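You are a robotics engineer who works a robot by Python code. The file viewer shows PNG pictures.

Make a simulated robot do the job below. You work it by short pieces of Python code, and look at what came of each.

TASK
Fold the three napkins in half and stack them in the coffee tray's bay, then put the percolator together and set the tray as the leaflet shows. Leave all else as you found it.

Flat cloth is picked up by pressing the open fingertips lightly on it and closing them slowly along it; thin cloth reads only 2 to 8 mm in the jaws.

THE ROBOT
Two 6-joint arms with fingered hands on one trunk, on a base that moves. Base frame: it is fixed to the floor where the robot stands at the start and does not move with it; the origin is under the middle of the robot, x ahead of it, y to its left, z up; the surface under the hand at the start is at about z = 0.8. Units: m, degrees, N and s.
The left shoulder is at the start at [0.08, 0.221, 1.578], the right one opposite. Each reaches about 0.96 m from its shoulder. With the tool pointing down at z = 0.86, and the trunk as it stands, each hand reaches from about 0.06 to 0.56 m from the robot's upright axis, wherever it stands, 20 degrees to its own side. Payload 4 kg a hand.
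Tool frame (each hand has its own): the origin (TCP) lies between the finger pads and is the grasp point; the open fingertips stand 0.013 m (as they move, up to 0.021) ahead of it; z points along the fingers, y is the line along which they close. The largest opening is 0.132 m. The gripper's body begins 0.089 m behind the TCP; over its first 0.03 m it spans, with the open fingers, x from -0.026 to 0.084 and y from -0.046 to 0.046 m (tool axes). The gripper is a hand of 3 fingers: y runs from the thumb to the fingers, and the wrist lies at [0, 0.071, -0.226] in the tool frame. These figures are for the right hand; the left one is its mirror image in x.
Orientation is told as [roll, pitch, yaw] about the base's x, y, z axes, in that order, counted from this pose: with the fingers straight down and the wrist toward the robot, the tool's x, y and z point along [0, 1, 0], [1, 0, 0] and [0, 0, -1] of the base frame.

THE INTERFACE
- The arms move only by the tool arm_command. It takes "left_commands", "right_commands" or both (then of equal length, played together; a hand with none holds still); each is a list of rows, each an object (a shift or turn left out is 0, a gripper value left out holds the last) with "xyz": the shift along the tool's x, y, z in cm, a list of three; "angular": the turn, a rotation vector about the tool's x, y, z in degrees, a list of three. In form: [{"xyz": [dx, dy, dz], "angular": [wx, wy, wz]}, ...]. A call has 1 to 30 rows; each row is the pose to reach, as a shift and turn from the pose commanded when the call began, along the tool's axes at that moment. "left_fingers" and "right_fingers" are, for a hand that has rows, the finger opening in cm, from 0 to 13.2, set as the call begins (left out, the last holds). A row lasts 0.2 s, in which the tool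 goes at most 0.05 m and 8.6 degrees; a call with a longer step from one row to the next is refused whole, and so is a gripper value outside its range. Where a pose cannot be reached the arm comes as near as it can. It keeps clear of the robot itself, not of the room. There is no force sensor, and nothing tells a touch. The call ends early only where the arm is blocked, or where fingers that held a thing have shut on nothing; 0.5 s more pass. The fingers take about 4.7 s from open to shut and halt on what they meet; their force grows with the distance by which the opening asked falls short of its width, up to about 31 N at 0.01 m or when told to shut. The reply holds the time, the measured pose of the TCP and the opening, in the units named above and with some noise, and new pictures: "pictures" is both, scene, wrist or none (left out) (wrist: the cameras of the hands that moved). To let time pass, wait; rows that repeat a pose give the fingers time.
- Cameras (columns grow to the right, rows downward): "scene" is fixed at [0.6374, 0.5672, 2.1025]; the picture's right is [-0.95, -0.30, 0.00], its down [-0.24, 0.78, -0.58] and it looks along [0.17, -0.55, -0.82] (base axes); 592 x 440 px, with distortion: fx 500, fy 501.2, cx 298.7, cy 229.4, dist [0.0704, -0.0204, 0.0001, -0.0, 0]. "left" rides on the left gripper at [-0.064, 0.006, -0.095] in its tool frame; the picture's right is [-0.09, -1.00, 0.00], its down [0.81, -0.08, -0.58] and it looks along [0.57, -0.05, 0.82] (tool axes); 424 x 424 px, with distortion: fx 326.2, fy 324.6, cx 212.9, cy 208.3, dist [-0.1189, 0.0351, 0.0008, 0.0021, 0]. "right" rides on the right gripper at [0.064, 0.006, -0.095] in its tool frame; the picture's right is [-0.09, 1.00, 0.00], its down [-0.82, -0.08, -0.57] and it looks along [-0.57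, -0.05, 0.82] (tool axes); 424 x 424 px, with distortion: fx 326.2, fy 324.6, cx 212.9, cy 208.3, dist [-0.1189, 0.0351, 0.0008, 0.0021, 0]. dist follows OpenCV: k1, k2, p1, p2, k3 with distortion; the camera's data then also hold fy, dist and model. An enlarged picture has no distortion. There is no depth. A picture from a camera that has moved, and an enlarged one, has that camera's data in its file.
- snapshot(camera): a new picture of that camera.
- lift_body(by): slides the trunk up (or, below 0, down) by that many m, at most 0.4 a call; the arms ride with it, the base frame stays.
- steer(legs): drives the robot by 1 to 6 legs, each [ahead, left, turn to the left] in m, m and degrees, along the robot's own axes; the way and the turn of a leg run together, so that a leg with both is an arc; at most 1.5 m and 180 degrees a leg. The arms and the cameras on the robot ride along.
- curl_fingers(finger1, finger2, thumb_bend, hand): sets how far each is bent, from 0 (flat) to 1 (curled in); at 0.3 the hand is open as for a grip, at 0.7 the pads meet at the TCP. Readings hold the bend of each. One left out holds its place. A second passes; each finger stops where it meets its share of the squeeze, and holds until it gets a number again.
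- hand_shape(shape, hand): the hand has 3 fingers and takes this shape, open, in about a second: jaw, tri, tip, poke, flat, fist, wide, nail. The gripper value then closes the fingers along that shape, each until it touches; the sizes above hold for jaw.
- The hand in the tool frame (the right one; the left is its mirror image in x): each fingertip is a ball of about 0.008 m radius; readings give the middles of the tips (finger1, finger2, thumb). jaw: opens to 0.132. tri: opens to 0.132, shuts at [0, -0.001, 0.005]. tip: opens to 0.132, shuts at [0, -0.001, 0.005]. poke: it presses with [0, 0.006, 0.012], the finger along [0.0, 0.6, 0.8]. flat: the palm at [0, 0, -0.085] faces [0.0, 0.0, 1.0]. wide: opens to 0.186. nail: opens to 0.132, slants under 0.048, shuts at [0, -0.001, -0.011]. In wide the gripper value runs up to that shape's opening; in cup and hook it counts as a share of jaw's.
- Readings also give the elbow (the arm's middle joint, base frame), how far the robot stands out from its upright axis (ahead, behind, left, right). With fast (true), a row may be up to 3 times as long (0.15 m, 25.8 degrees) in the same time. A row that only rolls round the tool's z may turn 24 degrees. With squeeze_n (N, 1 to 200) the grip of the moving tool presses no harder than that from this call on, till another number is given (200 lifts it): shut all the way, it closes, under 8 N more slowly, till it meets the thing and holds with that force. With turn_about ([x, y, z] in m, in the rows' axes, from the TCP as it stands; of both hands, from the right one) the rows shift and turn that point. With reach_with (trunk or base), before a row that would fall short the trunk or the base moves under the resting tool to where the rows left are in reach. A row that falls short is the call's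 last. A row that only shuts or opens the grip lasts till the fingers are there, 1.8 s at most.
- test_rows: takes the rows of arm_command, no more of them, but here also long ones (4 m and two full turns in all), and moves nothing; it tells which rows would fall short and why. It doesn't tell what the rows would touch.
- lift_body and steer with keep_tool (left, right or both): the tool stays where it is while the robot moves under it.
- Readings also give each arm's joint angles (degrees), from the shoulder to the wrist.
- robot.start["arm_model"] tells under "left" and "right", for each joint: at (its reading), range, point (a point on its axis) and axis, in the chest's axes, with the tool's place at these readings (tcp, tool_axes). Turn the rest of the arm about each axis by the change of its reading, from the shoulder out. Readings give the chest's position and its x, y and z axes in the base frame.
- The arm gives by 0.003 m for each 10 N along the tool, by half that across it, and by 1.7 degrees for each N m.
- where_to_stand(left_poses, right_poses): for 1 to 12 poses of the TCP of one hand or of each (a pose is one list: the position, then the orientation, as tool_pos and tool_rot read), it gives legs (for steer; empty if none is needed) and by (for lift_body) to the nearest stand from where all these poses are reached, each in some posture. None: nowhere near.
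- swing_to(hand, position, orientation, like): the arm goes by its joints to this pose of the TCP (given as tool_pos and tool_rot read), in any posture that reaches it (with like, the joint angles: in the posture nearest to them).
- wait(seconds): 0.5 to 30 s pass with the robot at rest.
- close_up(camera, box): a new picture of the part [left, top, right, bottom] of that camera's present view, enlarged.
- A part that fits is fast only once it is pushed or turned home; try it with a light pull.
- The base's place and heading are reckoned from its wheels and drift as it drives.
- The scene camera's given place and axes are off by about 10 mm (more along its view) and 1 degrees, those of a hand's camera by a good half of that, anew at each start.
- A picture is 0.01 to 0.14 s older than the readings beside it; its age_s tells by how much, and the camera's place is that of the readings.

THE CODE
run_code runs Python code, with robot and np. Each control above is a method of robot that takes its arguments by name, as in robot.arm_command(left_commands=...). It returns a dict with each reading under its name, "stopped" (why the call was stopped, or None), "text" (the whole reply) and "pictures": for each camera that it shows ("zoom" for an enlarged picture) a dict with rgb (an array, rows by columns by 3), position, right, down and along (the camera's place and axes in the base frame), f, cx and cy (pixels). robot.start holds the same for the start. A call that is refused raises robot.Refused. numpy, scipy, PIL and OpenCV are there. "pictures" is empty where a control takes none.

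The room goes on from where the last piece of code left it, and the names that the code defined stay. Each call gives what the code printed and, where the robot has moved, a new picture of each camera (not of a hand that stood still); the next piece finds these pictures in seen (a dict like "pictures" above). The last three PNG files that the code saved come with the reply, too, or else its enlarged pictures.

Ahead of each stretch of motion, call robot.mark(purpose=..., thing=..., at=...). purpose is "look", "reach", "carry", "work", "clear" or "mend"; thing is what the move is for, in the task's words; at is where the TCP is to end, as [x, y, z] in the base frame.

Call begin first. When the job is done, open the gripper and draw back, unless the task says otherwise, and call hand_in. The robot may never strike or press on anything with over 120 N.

Request:
begin()

```text
The code runs in /workdir/runs/start0.
time: 0.0
left_tool_pos: [0.6014, 0.2204, 0.9633]
left_tool_rot: [0.0, 0.1, 0.0]
left_gripper_width: 0.1319
left_shape: jaw
left_bend: [0.3, 0.3, 0.3]
left_fingertips: [[-0.0114, 0.0741, 0.0052], [0.0117, 0.0744, 0.0046], [0.0, -0.0749, 0.0047]]
left_joint angles: [0.0, 39.0, 0.0, 37.0, 0.0, -116.0, 0.0]
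left_elbow: [0.346, 0.221, 1.311]
right_tool_pos: [0.5873, -0.3431, 0.9646]
right_tool_rot: [0.0, 0.1, 0.0]
right_gripper_width: 0.1319
right_shape: jaw
right_bend: [0.3, 0.3, 0.3]
right_fingertips: [[0.0122, 0.0734, 0.0051], [-0.0129, 0.074, 0.0046], [0.0004, -0.0744, 0.0037]]
right_joint angles: [12.0, 38.3, 0.0, 38.5, -8.5, -115.9, -13.0]
right_elbow: [0.337, -0.275, 1.307]
trunk travel left (down, up): [-0.83, 0.01]
robot x, y, heading: [-0.0018, -0.0012, -0.2]
stands out: [0.73, 0.29, 0.29, 0.39]
chest position: [0.0056, -0.0005, 1.5777]
chest axes: [[1.0, 0.0, -0.0036], [0.0, 1.0, 0.0003], [0.0036, -0.0003, 1.0]]
at 0 s; pictures: scene, right, left
```

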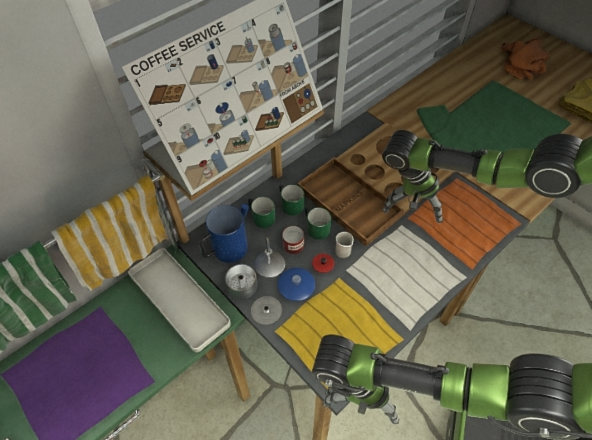

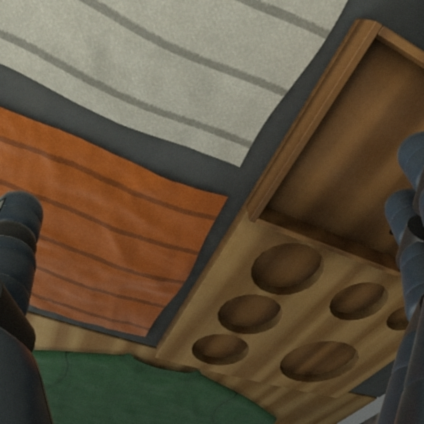

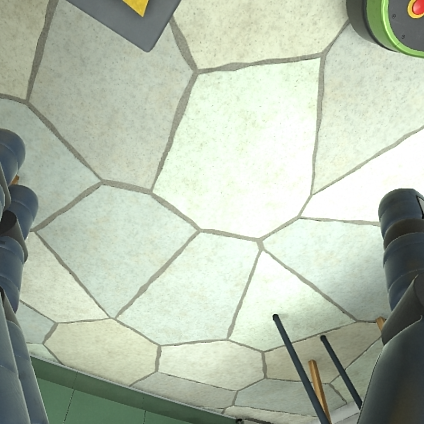

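```python
from PIL import Image
import cv2, json
def save(p, name):
    Image.fromarray(p['rgb']).save(name)
r=robot.close_up(camera='scene', box=[120,0,330,200])
print(r['text'])
z=r['pictures']['zoom']; print(z['rgb'].shape, {k:v for k,v in z.items() if k!='rgb'})
save(z,'leaf.png')
r=robot.close_up(camera='scene', box=[190,170,370,330])
save(r['pictures']['zoom'],'items.png')
r=robot.close_up(camera='scene', box=[290,120,450,260])
save(r['pictures']['zoom'],'tray.png')
print(robot.start.keys())
print(robot.start['arm_model'])
```

```text
2.26 times; it has an f, cx and cy of its own
(444, 592, 3) {'position': array([0.6374, 0.5672, 2.1025]), 'right': array([-0.9549, -0.2968,  0.    ]), 'down': array([-0.2421,  0.7788, -0.5787]), 'along': array([ 0.1718, -0.5526, -0.8155]), 'f': 1128.7, 'cx': 460.6, 'cy': 509.6, 'age_s': 0.031}
dict_keys(['stopped', 'text', 'time', 'left_tool_pos', 'left_tool_rot', 'left_gripper_width', 'left_shape', 'left_bend', 'left_fingertips', 'left_joint angles', 'left_elbow', 'right_tool_pos', 'right_tool_rot', 'right_gripper_width', 'right_shape', 'right_bend', 'right_fingertips', 'right_joint angles', 'right_elbow', 'trunk travel left (down, up)', 'robot x, y, heading', 'stands out', 'chest position', 'chest axes', 'pictures', 'arm_model'])
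{'left': {'at': [-0.01, 39.04, 0.0, 36.99, 0.0, -115.98, -0.02], 'range': [[-107.0, 107.0], [-66.0, 124.0], [0.0, 0.0], [2.0, 147.0], [-164.0, 164.0], [-115.0, 115.0], [-172.0, 172.0]], 'point': [[0.074, 0.2214, 0.1039], [0.0744, 0.2214, 0.0003], [0.1456, 0.2213, -0.0868], [0.341, 0.2212, -0.2661], [0.4383, 0.2212, -0.3289], [0.6642, 0.2211, -0.3843], [0.6194, 0.2211, -0.4381]], 'axis': [[-0.0036, 0.0003, 1.0], [-0.0002, -1.0, 0.0003], [0.0, 0.0, 0.0], [-0.0002, -1.0, 0.0003], [-0.9713, 0.0003, 0.2378], [-0.0002, -1.0, 0.0003], [0.6392, 0.0001, 0.769]], 'slides': [False, False, False, False, False, False, False], 'tcp': [0.5945, 0.221, -0.6102], 'tool_axes': [[0.0004, 1.0, -0.0005], [1.0, -0.0004, 0.0046], [0.0046, -0.0005, -1.0]]}, 'right': {'at': [11.99, 38.34, 0.0, 38.54, -8.52, -115.88, -13.05], 'range': [[-107.0, 107.0], [-66.0, 124.0], [0.0, 0.0], [2.0, 147.0], [-164.0, 164.0], [-115.0, 115.0], [-172.0, 172.0]], 'point': [[0.074, -0.2202, 0.1041], [0.0744, -0.2203, 0.0005], [0.143, -0.2348, -0.0875], [0.332, -0.2749, -0.2692], [0.4281, -0.2953, -0.3306], [0.6498, -0.3424, -0.3826], [0.6051, -0.3424, -0.4364]], 'axis': [[0.0036, -0.0003, -1.0], [-0.2078, -0.9782, -0.0004], [0.0, 0.0, 0.0], [-0.2078, -0.9782, -0.0004], [0.9535, -0.2025, -0.2234], [-0.1731, -0.9743, 0.144], [-0.6383, -0.0004, -0.7698]], 'slides': [False, False, False, False, False, False, False], 'tcp': [0.5804, -0.3424, -0.6086], 'tool_axes': [[-0.0007, 1.0, 0.0001], [1.0, 0.0007, 0.0059], [0.0059, 0.0001, -1.0]]}}
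at 0 s; pictures: leaf.png, items.png, tray.png
```

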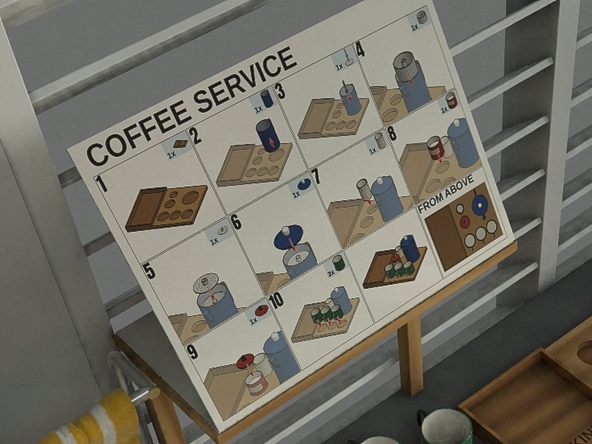

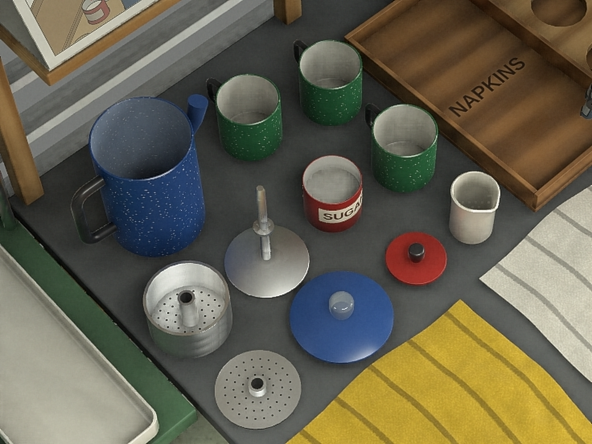

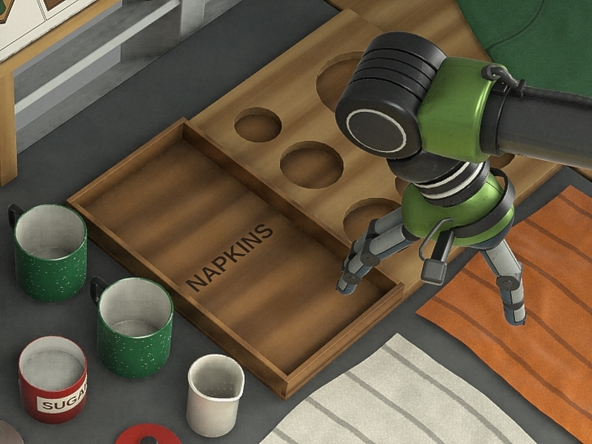

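```python
def zoom(cam, box, name=None):
    r=robot.close_up(camera=cam, box=box)
    z=r['pictures']['zoom']
    if name: save(z,name)
    return z
zoom('scene',[140,35,240,110],'l1.png')
zoom('scene',[220,0,320,75],'l2.png')
zoom('scene',[235,65,335,140],'l3.png')
```

```text
at 0 s; pictures: l1.png, l2.png, l3.png
```

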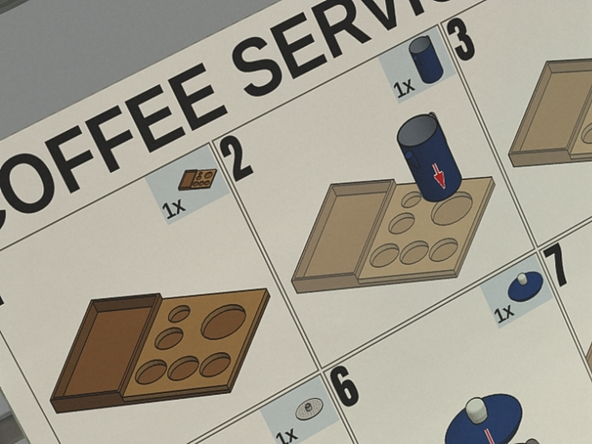

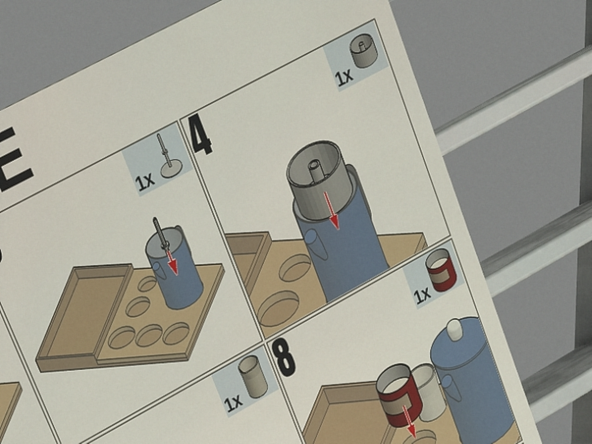

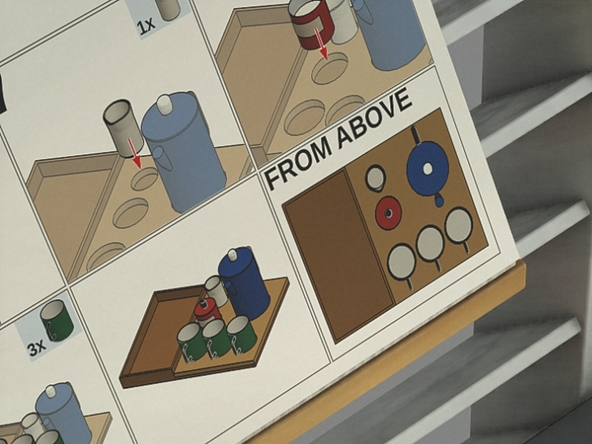

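```python
zoom('scene',[160,85,260,160],'l4.png')
zoom('scene',[180,120,280,195],'l5.png')
z=zoom('scene',[270,80,330,130],'l6.png')
```

```text
at 0 s; pictures: l4.png, l5.png, l6.png
```

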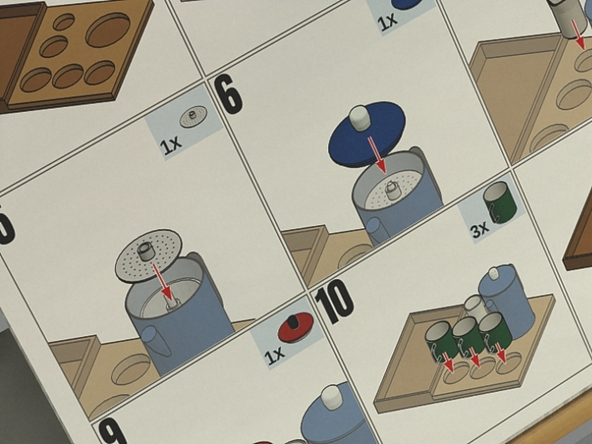

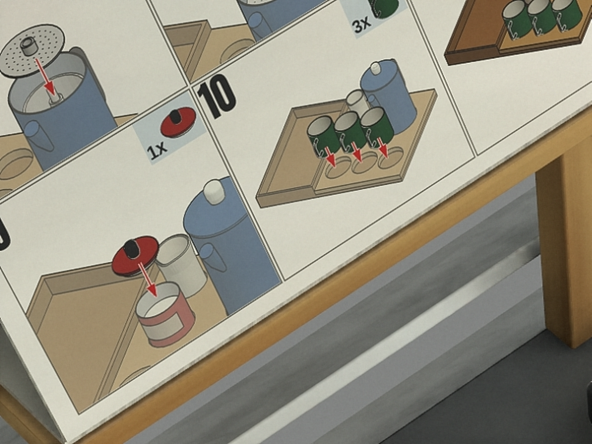

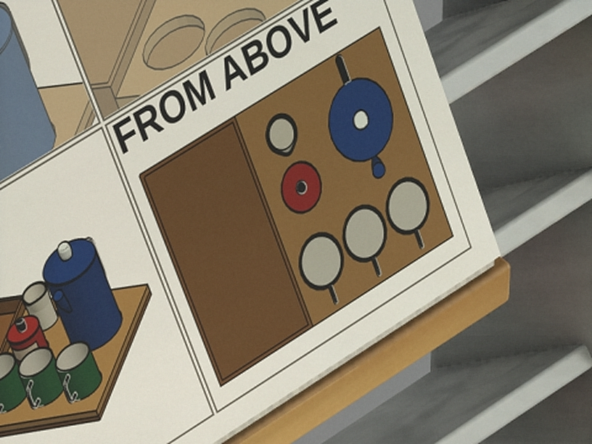

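```python
z6=z
src=np.float32([[139,174],[379,27],[453,236],[222,386]])
dst=np.float32([[50,50],[850,50],[850,650],[50,650]])
H=cv2.getPerspectiveTransform(src,dst)
Image.fromarray(cv2.warpPerspective(z6['rgb'],H,(900,700),flags=cv2.INTER_CUBIC)).save('top.png')
def camR(p): return np.array([p['right'],p['down'],p['along']],float)
def proj(p,P):
    P=np.atleast_2d(np.array(P,float))
    c=(P-np.array(p['position']))@camR(p).T
    x=c[:,0]/c[:,2]; y=c[:,1]/c[:,2]
    fx=p['f']; fy=p.get('fy',fx)
    if p.get('dist') is not None:
        k1,k2,p1,p2,k3=p['dist']; r2=x*x+y*y
        k=1+k1*r2+k2*r2**2+k3*r2**3
        x,y=x*k+2*p1*x*y+p2*(r2+2*x*x), y*k+p1*(r2+2*y*y)+2*p2*x*y
    return np.c_[fx*x+p['cx'],fy*y+p['cy']]
def ray(p,uv):
    uv=np.atleast_2d(np.array(uv,float))
    fx=p['f']; fy=p.get('fy',fx)
    if p.get('dist') is not None:
        K=np.array([[fx,0,p['cx']],[0,fy,p['cy']],[0,0,1.]])
        n=cv2.undistortPoints(uv.reshape(-1,1,2),K,np.array(p['dist'],float)).reshape(-1,2)
    else: n=np.c_[(uv[:,0]-p['cx'])/fx,(uv[:,1]-p['cy'])/fy]
    d=np.c_[n,np.ones(len(n))]@camR(p)
    return d/np.linalg.norm(d,axis=1,keepdims=True)
def onz(p,uv,z):
    d=ray(p,uv); o=np.array(p['position'])
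    t=(z-o[2])/d[:,2]
    return o+d*t[:,None]
def ortho(p,z,x0,x1,y0,y1,res=0.001,grid=0.05):
    # up = +x, left = +y
    xs=np.arange(x1,x0,-res); ys=np.arange(y1,y0,-res)
    X,Y=np.meshgrid(xs,ys,indexing='ij')
    uv=proj(p,np.c_[X.ravel(),Y.ravel(),np.full(X.size,z)]).astype(np.float32)
    im=cv2.remap(p['rgb'],uv[:,0].reshape(X.shape),uv[:,1].reshape(X.shape),cv2.INTER_CUBIC)
    im=np.ascontiguousarray(im)
    if grid:
        for x in np.arange(np.ceil(x0/grid)*grid,x1,grid):
            i=int(round((x1-x)/res)); cv2.line(im,(0,i),(8,i),(255,255,0),1); cv2.putText(im,'%.2f'%x,(10,i+4),0,0.38,(255,255,0),1)
            for y in np.arange(np.ceil(y0/grid)*grid,y1,grid):
                j=int(round((y1-y)/res)); cv2.drawMarker(im,(j,i),(0,255,255),cv2.MARKER_CROSS,5,1)
        for y in np.arange(np.ceil(y0/grid)*grid,y1,grid):
            j=int(round((y1-y)/res)); cv2.putText(im,'%.2f'%y,(j-16,12),0,0.35,(255,255,0),1)
    return im
S0=robot.start['pictures']['scene']
print({k:v for k,v in S0.items() if k!='rgb'})
R0=robot.start['pictures']['right'];L0=robot.start['pictures']['left']
print({k:v for k,v in R0.items() if k!='rgb'})
zz=zoom('scene',[170,110,540,420])
Image.fromarray(ortho(zz,0.8,0.25,1.25,-0.8,0.3)).save('o.png')
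Image.fromarray(ortho(R0,0.8,0.25,1.25,-0.8,0.3)).save('o2.png')
```

```text
{'position': array([0.6374, 0.5672, 2.1025]), 'right': array([-0.9549, -0.2968,  0.    ]), 'down': array([-0.2421,  0.7788, -0.5787]), 'along': array([ 0.1718, -0.5526, -0.8155]), 'f': 500.0, 'cx': 298.7, 'cy': 229.4, 'fy': 501.2, 'dist': array([ 0.0704, -0.0204,  0.0001, -0.    ,  0.    ]), 'model': 'radial', 'age_s': 0.031}
{'position': array([ 0.5937, -0.2795,  1.0594]), 'right': array([ 0.9957, -0.0926, -0.0039]), 'down': array([-0.0736, -0.8152,  0.5745]), 'along': array([-0.0564, -0.5717, -0.8185]), 'f': 326.2, 'cx': 212.9, 'cy': 208.3, 'fy': 324.6, 'dist': array([-0.1189,  0.0351,  0.0008,  0.0021,  0.    ]), 'model': 'radial', 'age_s': 0.046}
at 0 s; pictures: top.png, o.png, o2.png
```

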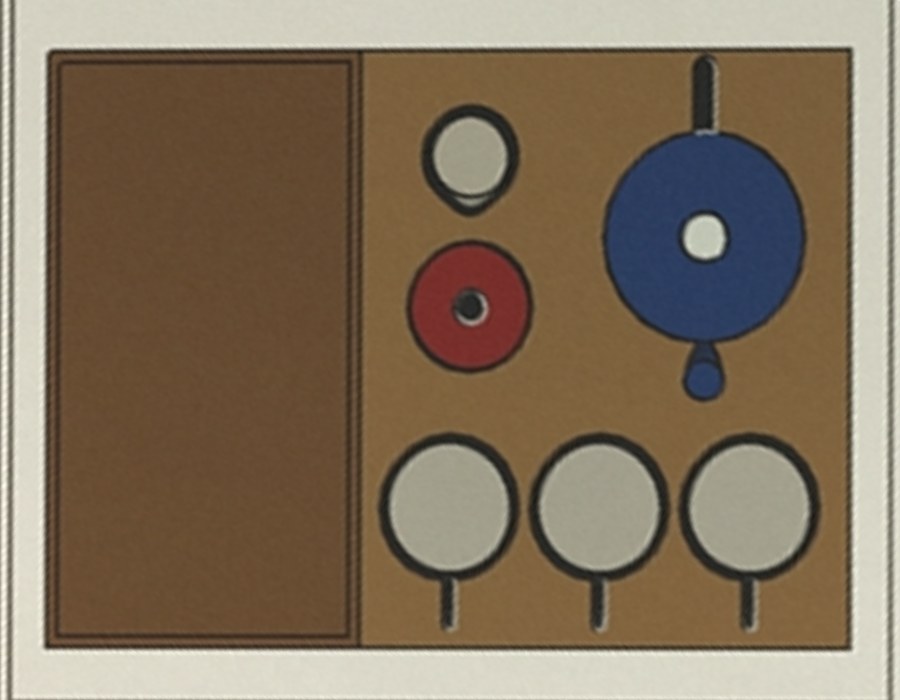

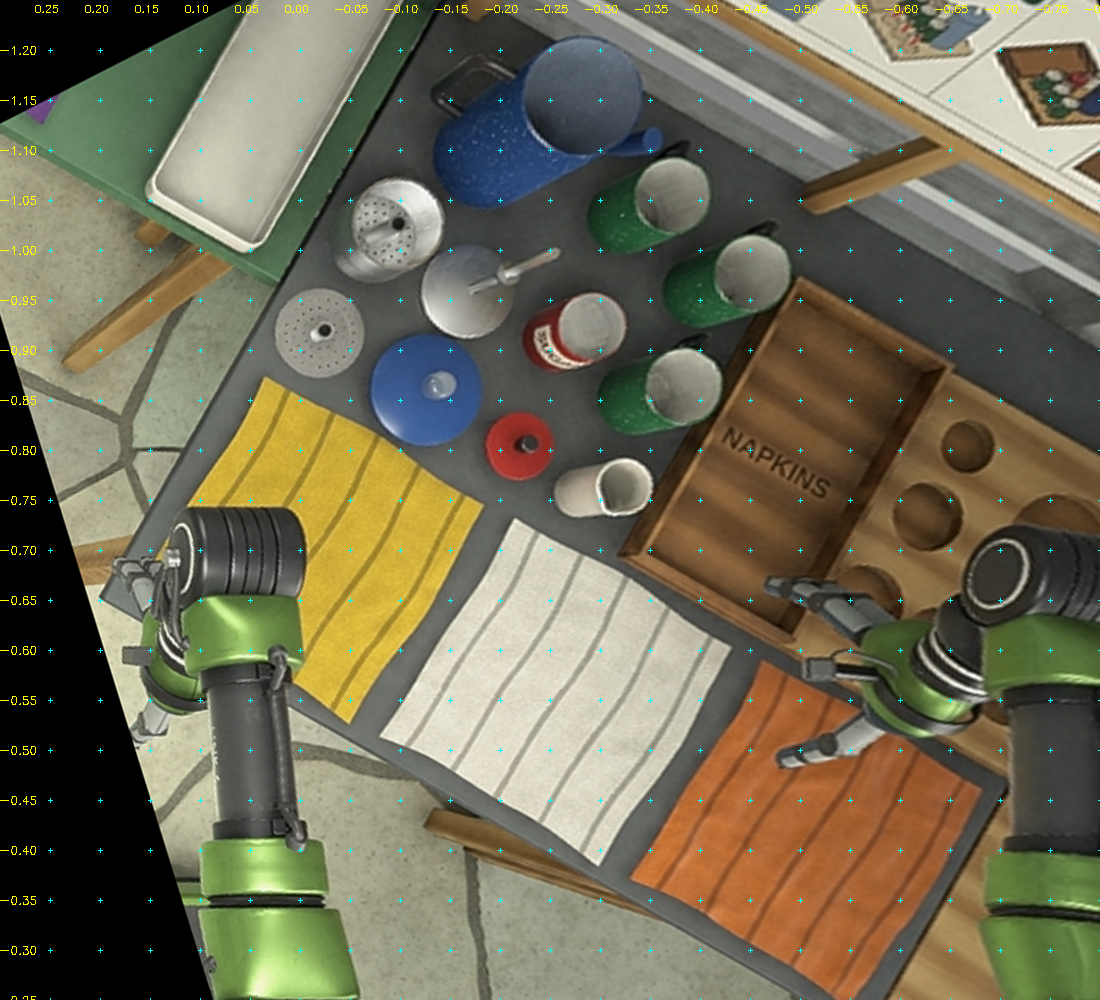

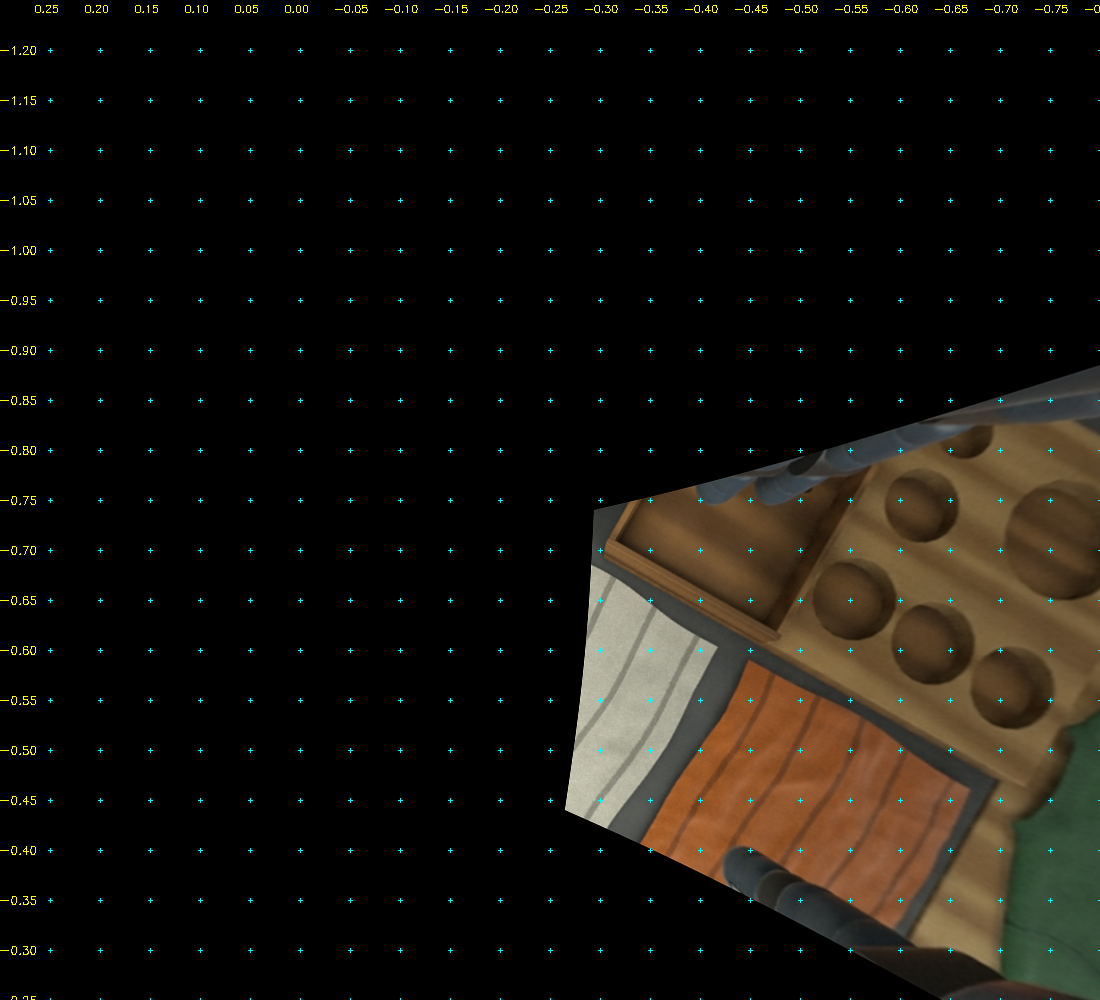

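```python
import time
t0=time.time()
def mosaic(cam,box,zoomf=6.0):
    # stitched pinhole picture from enlarged views
    W=592 if cam=='scene' else 424; Hh=444 if cam=='scene' else 424
    bw=W/zoomf; bh=Hh/zoomf
    l,t,rr,b=box; tiles=[]
    nx=max(1,int(np.ceil((rr-l-4)/(bw-6)))); ny=max(1,int(np.ceil((b-t-4)/(bh-6))))
    for y in np.linspace(t,max(t,b-bh),ny):
        for x in np.linspace(l,max(l,rr-bw),nx):
            tiles.append(robot.close_up(camera=cam,box=[float(x),float(y),float(x+bw),float(y+bh)])['pictures']['zoom'])
    f=tiles[0]['f']
    xs0=min(-T['cx']*f/T['f'] for T in tiles); xs1=max((T['rgb'].shape[1]-T['cx'])*f/T['f'] for T in tiles)
    ys0=min(-T['cy']*f/T['f'] for T in tiles); ys1=max((T['rgb'].shape[0]-T['cy'])*f/T['f'] for T in tiles)
    Wd=int(xs1-xs0); Hd=int(ys1-ys0)
    acc=np.zeros((Hd,Wd,3),np.float32); wt=np.zeros((Hd,Wd),np.float32)
    for T in tiles:
        s=f/T['f']; M=np.float32([[s,0,-T['cx']*s-xs0],[0,s,-T['cy']*s-ys0]])
        h,w=T['rgb'].shape[:2]
        m=np.minimum(np.minimum(np.arange(w),np.arange(w)[::-1])[None,:],np.minimum(np.arange(h),np.arange(h)[::-1])[:,None]).astype(np.float32).clip(0,20)
        mm=cv2.warpAffine(m,M,(Wd,Hd))
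        acc+=cv2.warpAffine(T['rgb'].astype(np.float32),M,(Wd,Hd),flags=cv2.INTER_CUBIC,borderMode=cv2.BORDER_REPLICATE)*mm[...,None]; wt+=mm
    out={k:tiles[0][k] for k in ['position','right','down','along']}
    out.update(f=f,cx=-xs0,cy=-ys0,rgb=(acc/np.maximum(wt,1e-6)[...,None]).clip(0,255).astype(np.uint8))
    return out
M0=mosaic('scene',[170,110,540,420])
print(time.time()-t0, M0['rgb'].shape, M0['f'],M0['cx'],M0['cy'])
save(M0,'m0.png')
print(robot.snapshot(camera='scene')['text'])
```

```text
8.64547085762024 (1855, 2212, 3) 3014.6 772.9717919766207 716.9631426381901
taken
at 0 s; pictures: none, as the robot has not moved
```

View /workdir/runs/start0/m0.png

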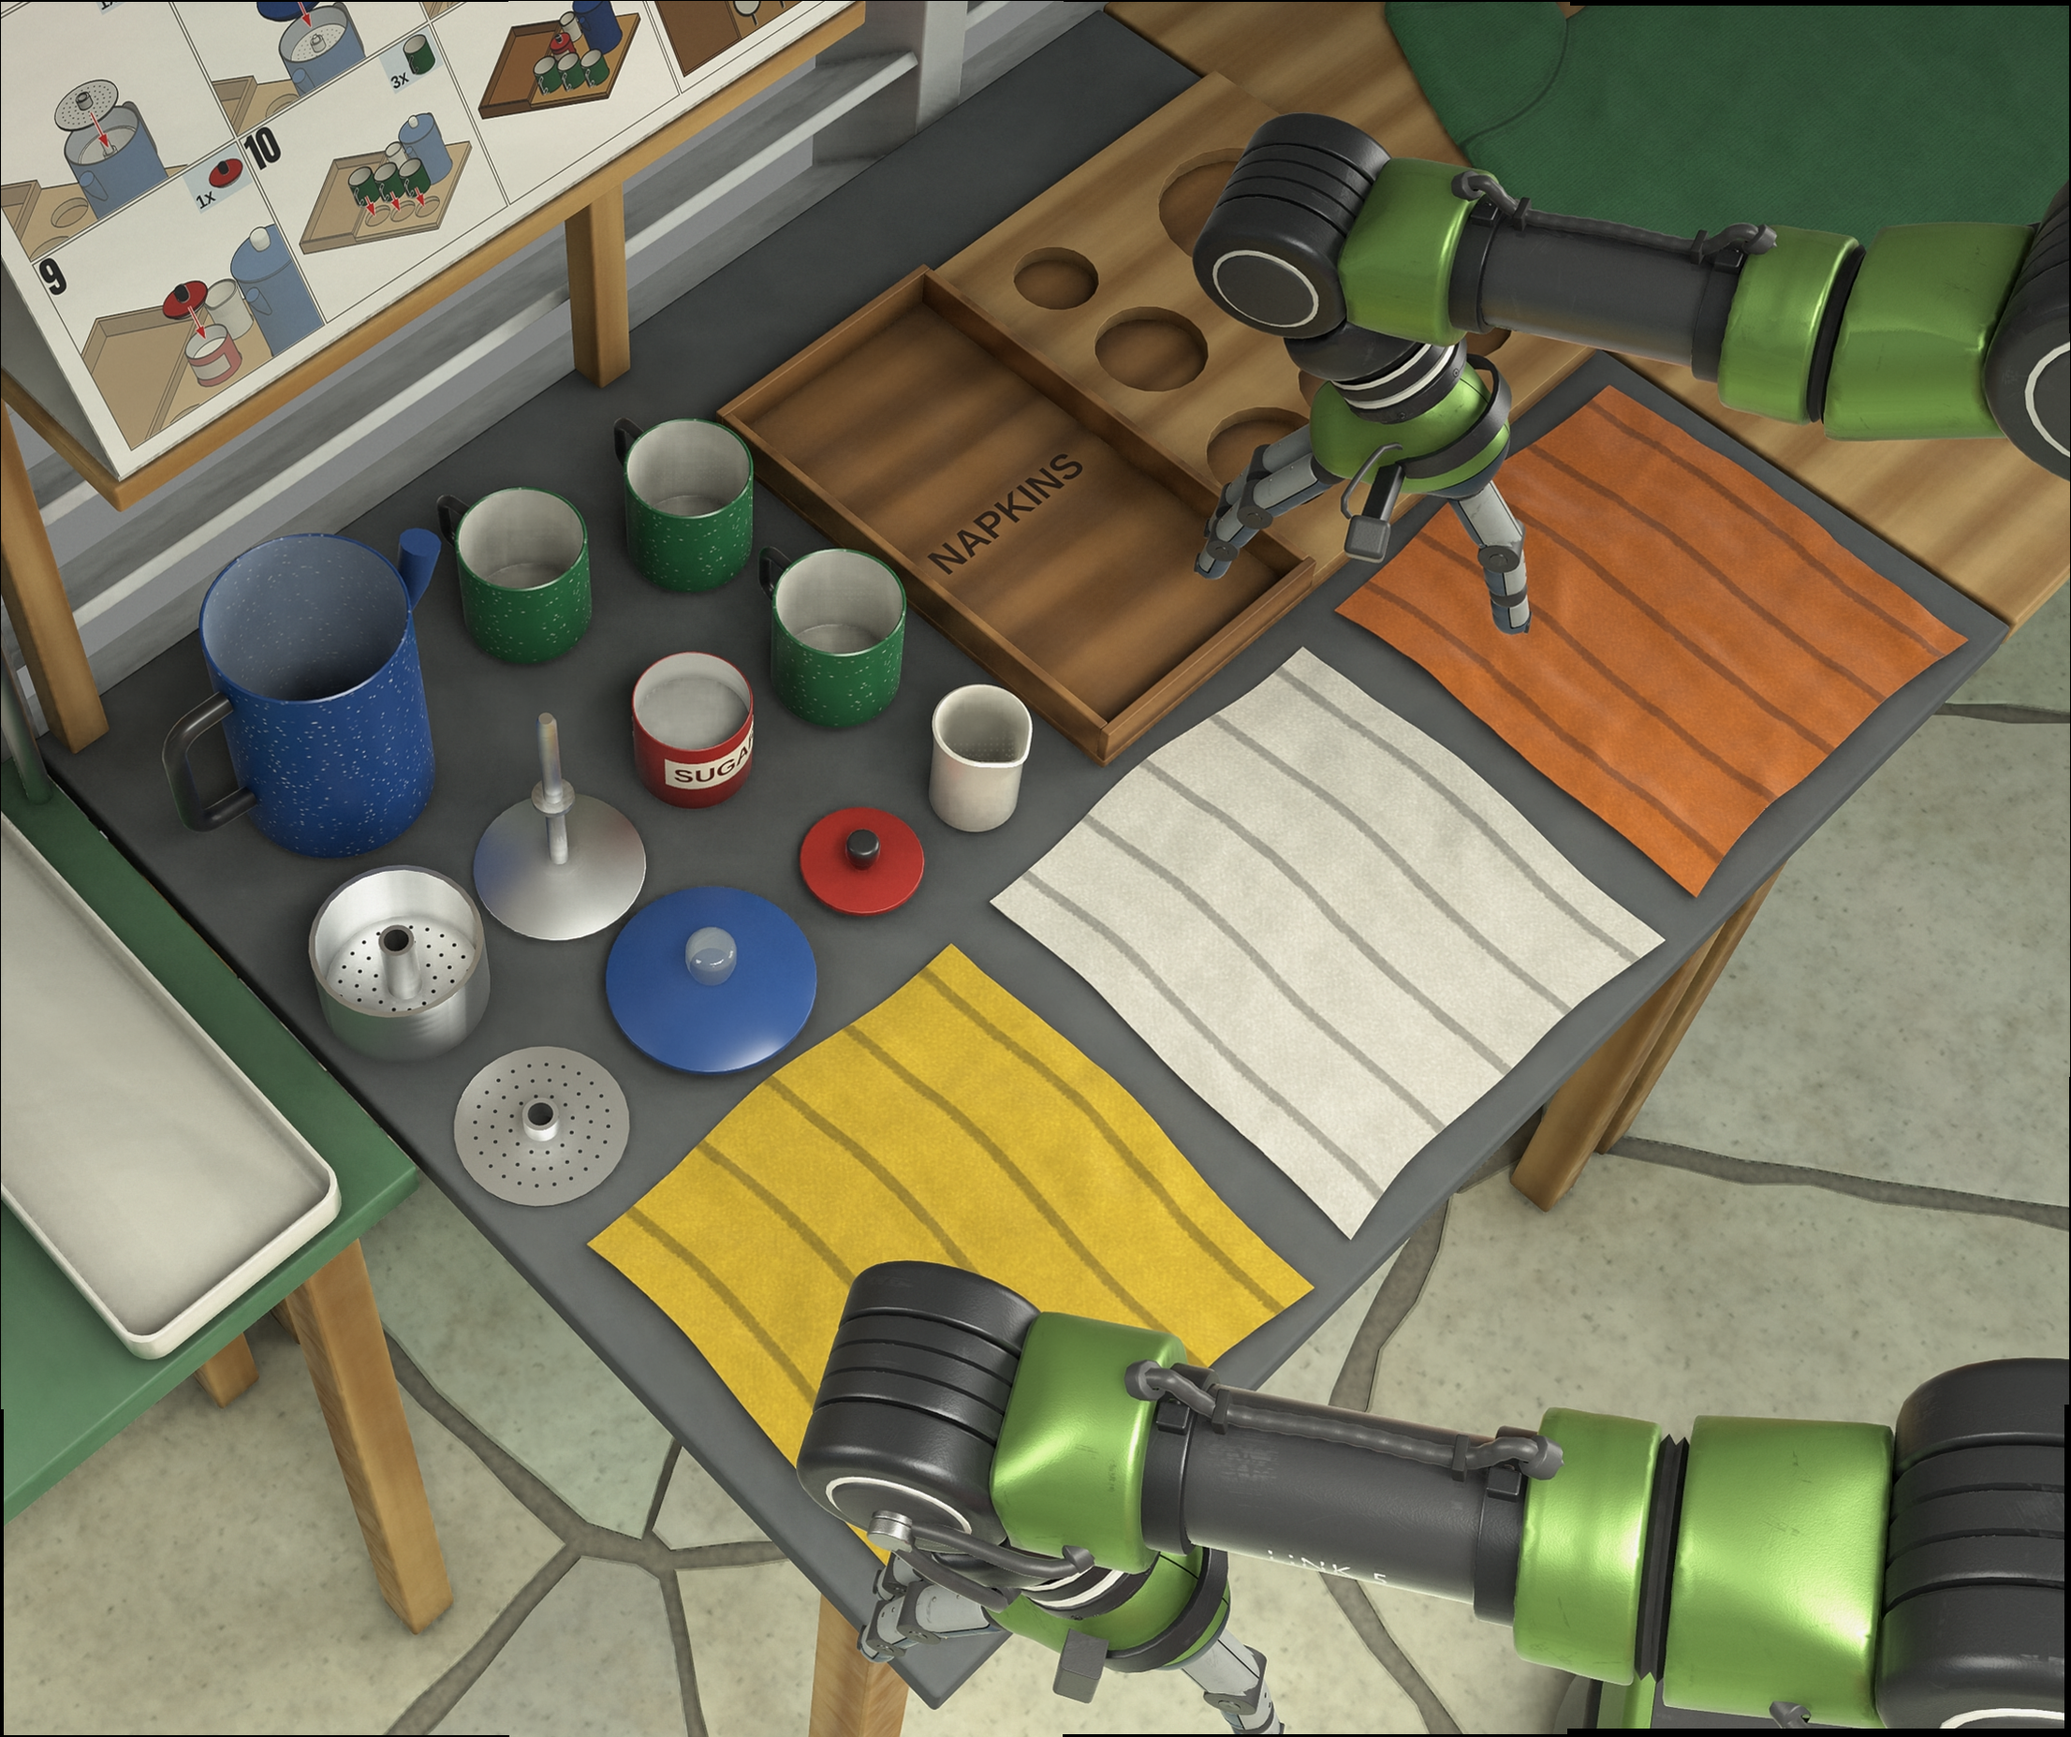

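```python
from scipy.spatial.transform import Rotation as Rot, Slerp
from scipy.optimize import least_squares
RB=np.array([[0,1,0],[1,0,0],[0,0,-1.]]).T  # columns tool axes
def rpy2R(rpy): return Rot.from_euler('xyz',rpy,degrees=True).as_matrix()@RB
def R2rpy(R): return Rot.from_matrix(R@RB.T).as_euler('xyz',degrees=True)
AM=robot.start['arm_model']
st=robot.start
def tips(st,h):
    R=rpy2R(st[h+'_tool_rot']); return np.array(st[h+'_tool_pos'])+np.array(st[h+'_fingertips'])@R.T
def crop(p,c,half,scale=3,marks=None):
    x0=int(c[0]-half); y0=int(c[1]-half)
    M=np.float32([[scale,0,-x0*scale],[0,scale,-y0*scale]])
    im=cv2.warpAffine(p['rgb'],M,(2*half*scale,2*half*scale),flags=cv2.INTER_CUBIC)
    step=20 if half<=100 else 50
    for x in range((x0//step+1)*step,x0+2*half,step):
        cv2.line(im,((x-x0)*scale,0),((x-x0)*scale,6),(255,255,0),1); cv2.putText(im,str(x),((x-x0)*scale-14,17),0,0.35,(255,255,0),1)
    for y in range((y0//step+1)*step,y0+2*half,step):
        cv2.line(im,(0,(y-y0)*scale),(6,(y-y0)*scale),(255,255,0),1); cv2.putText(im,str(y),(8,(y-y0)*scale+4),0,0.35,(255,255,0),1)
    if marks is not None:
        for m in marks: cv2.drawMarker(im,(int(round((m[0]-x0)*scale)),int(round((m[1]-y0)*scale))),(255,0,255),cv2.MARKER_CROSS,9,1)
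    return im
def tile(ims,n):
    while len(ims)%n: ims=ims+[np.zeros_like(ims[0])]
    return np.vstack([np.hstack(ims[i:i+n]) for i in range(0,len(ims),n)])
uvR=proj(M0,tips(st,'right')); uvL=proj(M0,tips(st,'left'))
print(uvR,uvL)
Image.fromarray(tile([crop(M0,uvR[0],70,3,uvR),crop(M0,uvR[2],70,3,uvR),crop(M0,uvL[0],70,3,uvL),crop(M0,uvL[2],70,3,uvL)],2)).save('a.png')
MR0=mosaic('right',[0,0,424,424],3.0)
print(MR0['rgb'].shape,MR0['f'],MR0['cx'],MR0['cy'])
im=MR0['rgb'].copy()
for m in proj(MR0,tips(st,'right')): cv2.drawMarker(im,(int(m[0]),int(m[1])),(255,0,255),cv2.MARKER_CROSS,15,1)
Image.fromarray(im).save('b.png')
```

```text
[[1287.11292435  625.31421119]
 [1296.6234467   584.51792133]
 [1603.20312012  678.71553219]] [[ 958.27201375 1708.23363815]
 [ 941.29906541 1766.96757558]
 [1342.53678571 1858.79191597]]
(1223, 1215, 3) 854.5 613.8 602.3
at 0 s; pictures: a.png, b.png
```

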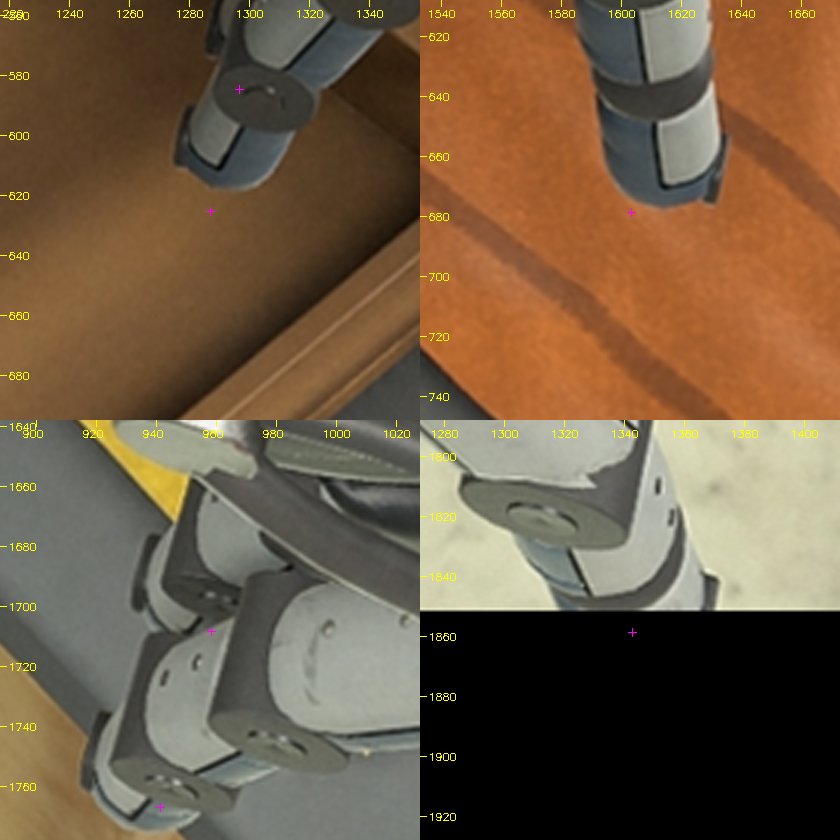

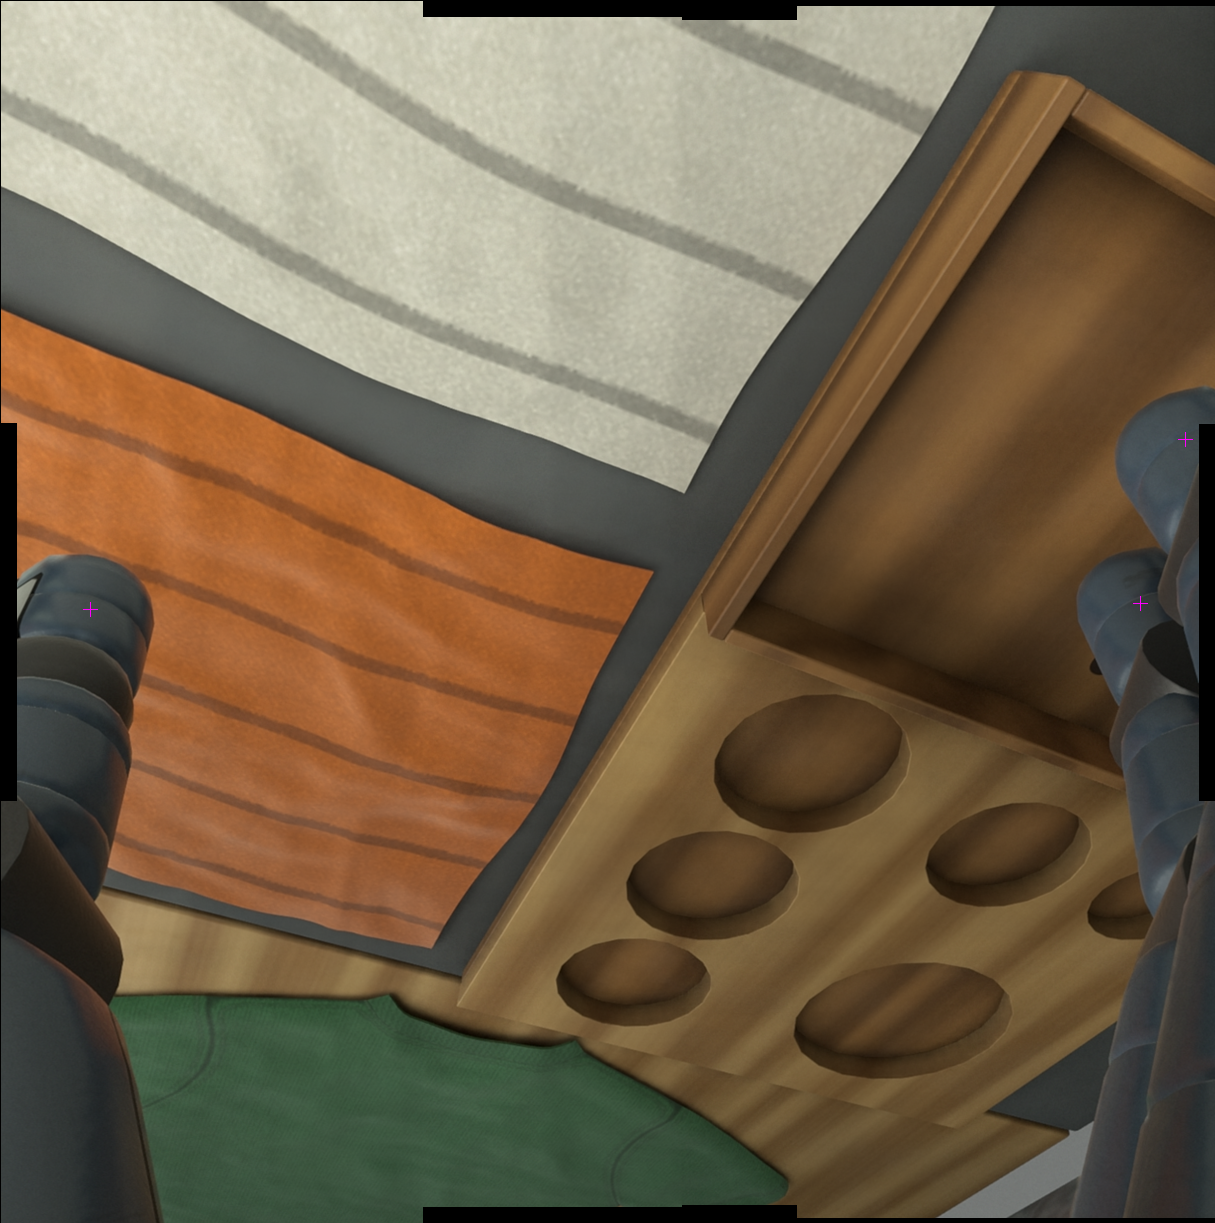

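```python
k=2212/2100
def showpts(p,pts,name,half=24,scale=6,n=4):
    ims=[]
    for nm,c in pts.items():
        im=crop2(p,c,half,scale); cv2.putText(im,nm,(30,2*half*scale-6),0,0.5,(255,255,255),1); ims.append(im)
    Image.fromarray(tile(ims,n)).save(name)
def crop2(p,c,half,scale):
    x0=c[0]-half; y0=c[1]-half
    M=np.float32([[scale,0,-x0*scale],[0,scale,-y0*scale]])
    im=cv2.warpAffine(p['rgb'],M,(2*half*scale,2*half*scale),flags=cv2.INTER_CUBIC)
    lo,hi=np.percentile(im,0.5),np.percentile(im,99.5)
    im=((im.astype(float)-lo)/(max(hi-lo,40))*235+10).clip(0,255).astype(np.uint8)
    m=half*scale
    for d in (-20,-15,-10,-5,5,10,15,20):
        cv2.circle(im,(m+d*scale,m),1,(0,255,255),-1); cv2.circle(im,(m,m+d*scale),1,(0,255,255),-1)
    cv2.circle(im,(m,m),2,(255,0,255),-1)
    return im
P_M0={'wFR':(1321,656),'oFL':(1353,619),'oFR':(1632,390),'oNR':(1996,649),'oNL':(1720,909),'wNR':(1689,953),'wNL':(1369,1257),'wFL':(1003,914),'yFR':(965,957),'yNR':(1333,1305),'yFL':(595,1261),
'bayNL':(1118,742),'bayNR':(1329,563),'bayFR':(937,268),'bayFL':(726,417),'trayFR':(1238,72),'tabFR':(1118,10),'tabNR':(2038,632),'tabNL':(947,1720),'bayNLb':(1119,777)}
P_M0={n:(round(u*k),round(v*k)) for n,(u,v) in P_M0.items()}
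print(P_M0)
showpts(M0,P_M0,'a.png',n=5)
P_R0={'wFR':(684,493),'oFL':(654,571),'oFR':(432,947),'bayNL':(1073,77),'bayNLb':(1012,70),'bayNR':(726,640),'trayFR':(955,1128),'tabFR':(1073,1130),'trayNR':(457,1005)}
showpts(MR0,P_R0,'b.png',n=5)
```

```text
{'wFR': (1391, 691), 'oFL': (1425, 652), 'oFR': (1719, 411), 'oNR': (2102, 684), 'oNL': (1812, 957), 'wNR': (1779, 1004), 'wNL': (1442, 1324), 'wFL': (1056, 963), 'yFR': (1016, 1008), 'yNR': (1404, 1375), 'yFL': (627, 1328), 'bayNL': (1178, 782), 'bayNR': (1400, 593), 'bayFR': (987, 282), 'bayFL': (765, 439), 'trayFR': (1304, 76), 'tabFR': (1178, 11), 'tabNR': (2147, 666), 'tabNL': (998, 1812), 'bayNLb': (1179, 818)}
at 0 s; pictures: a.png, b.png
```

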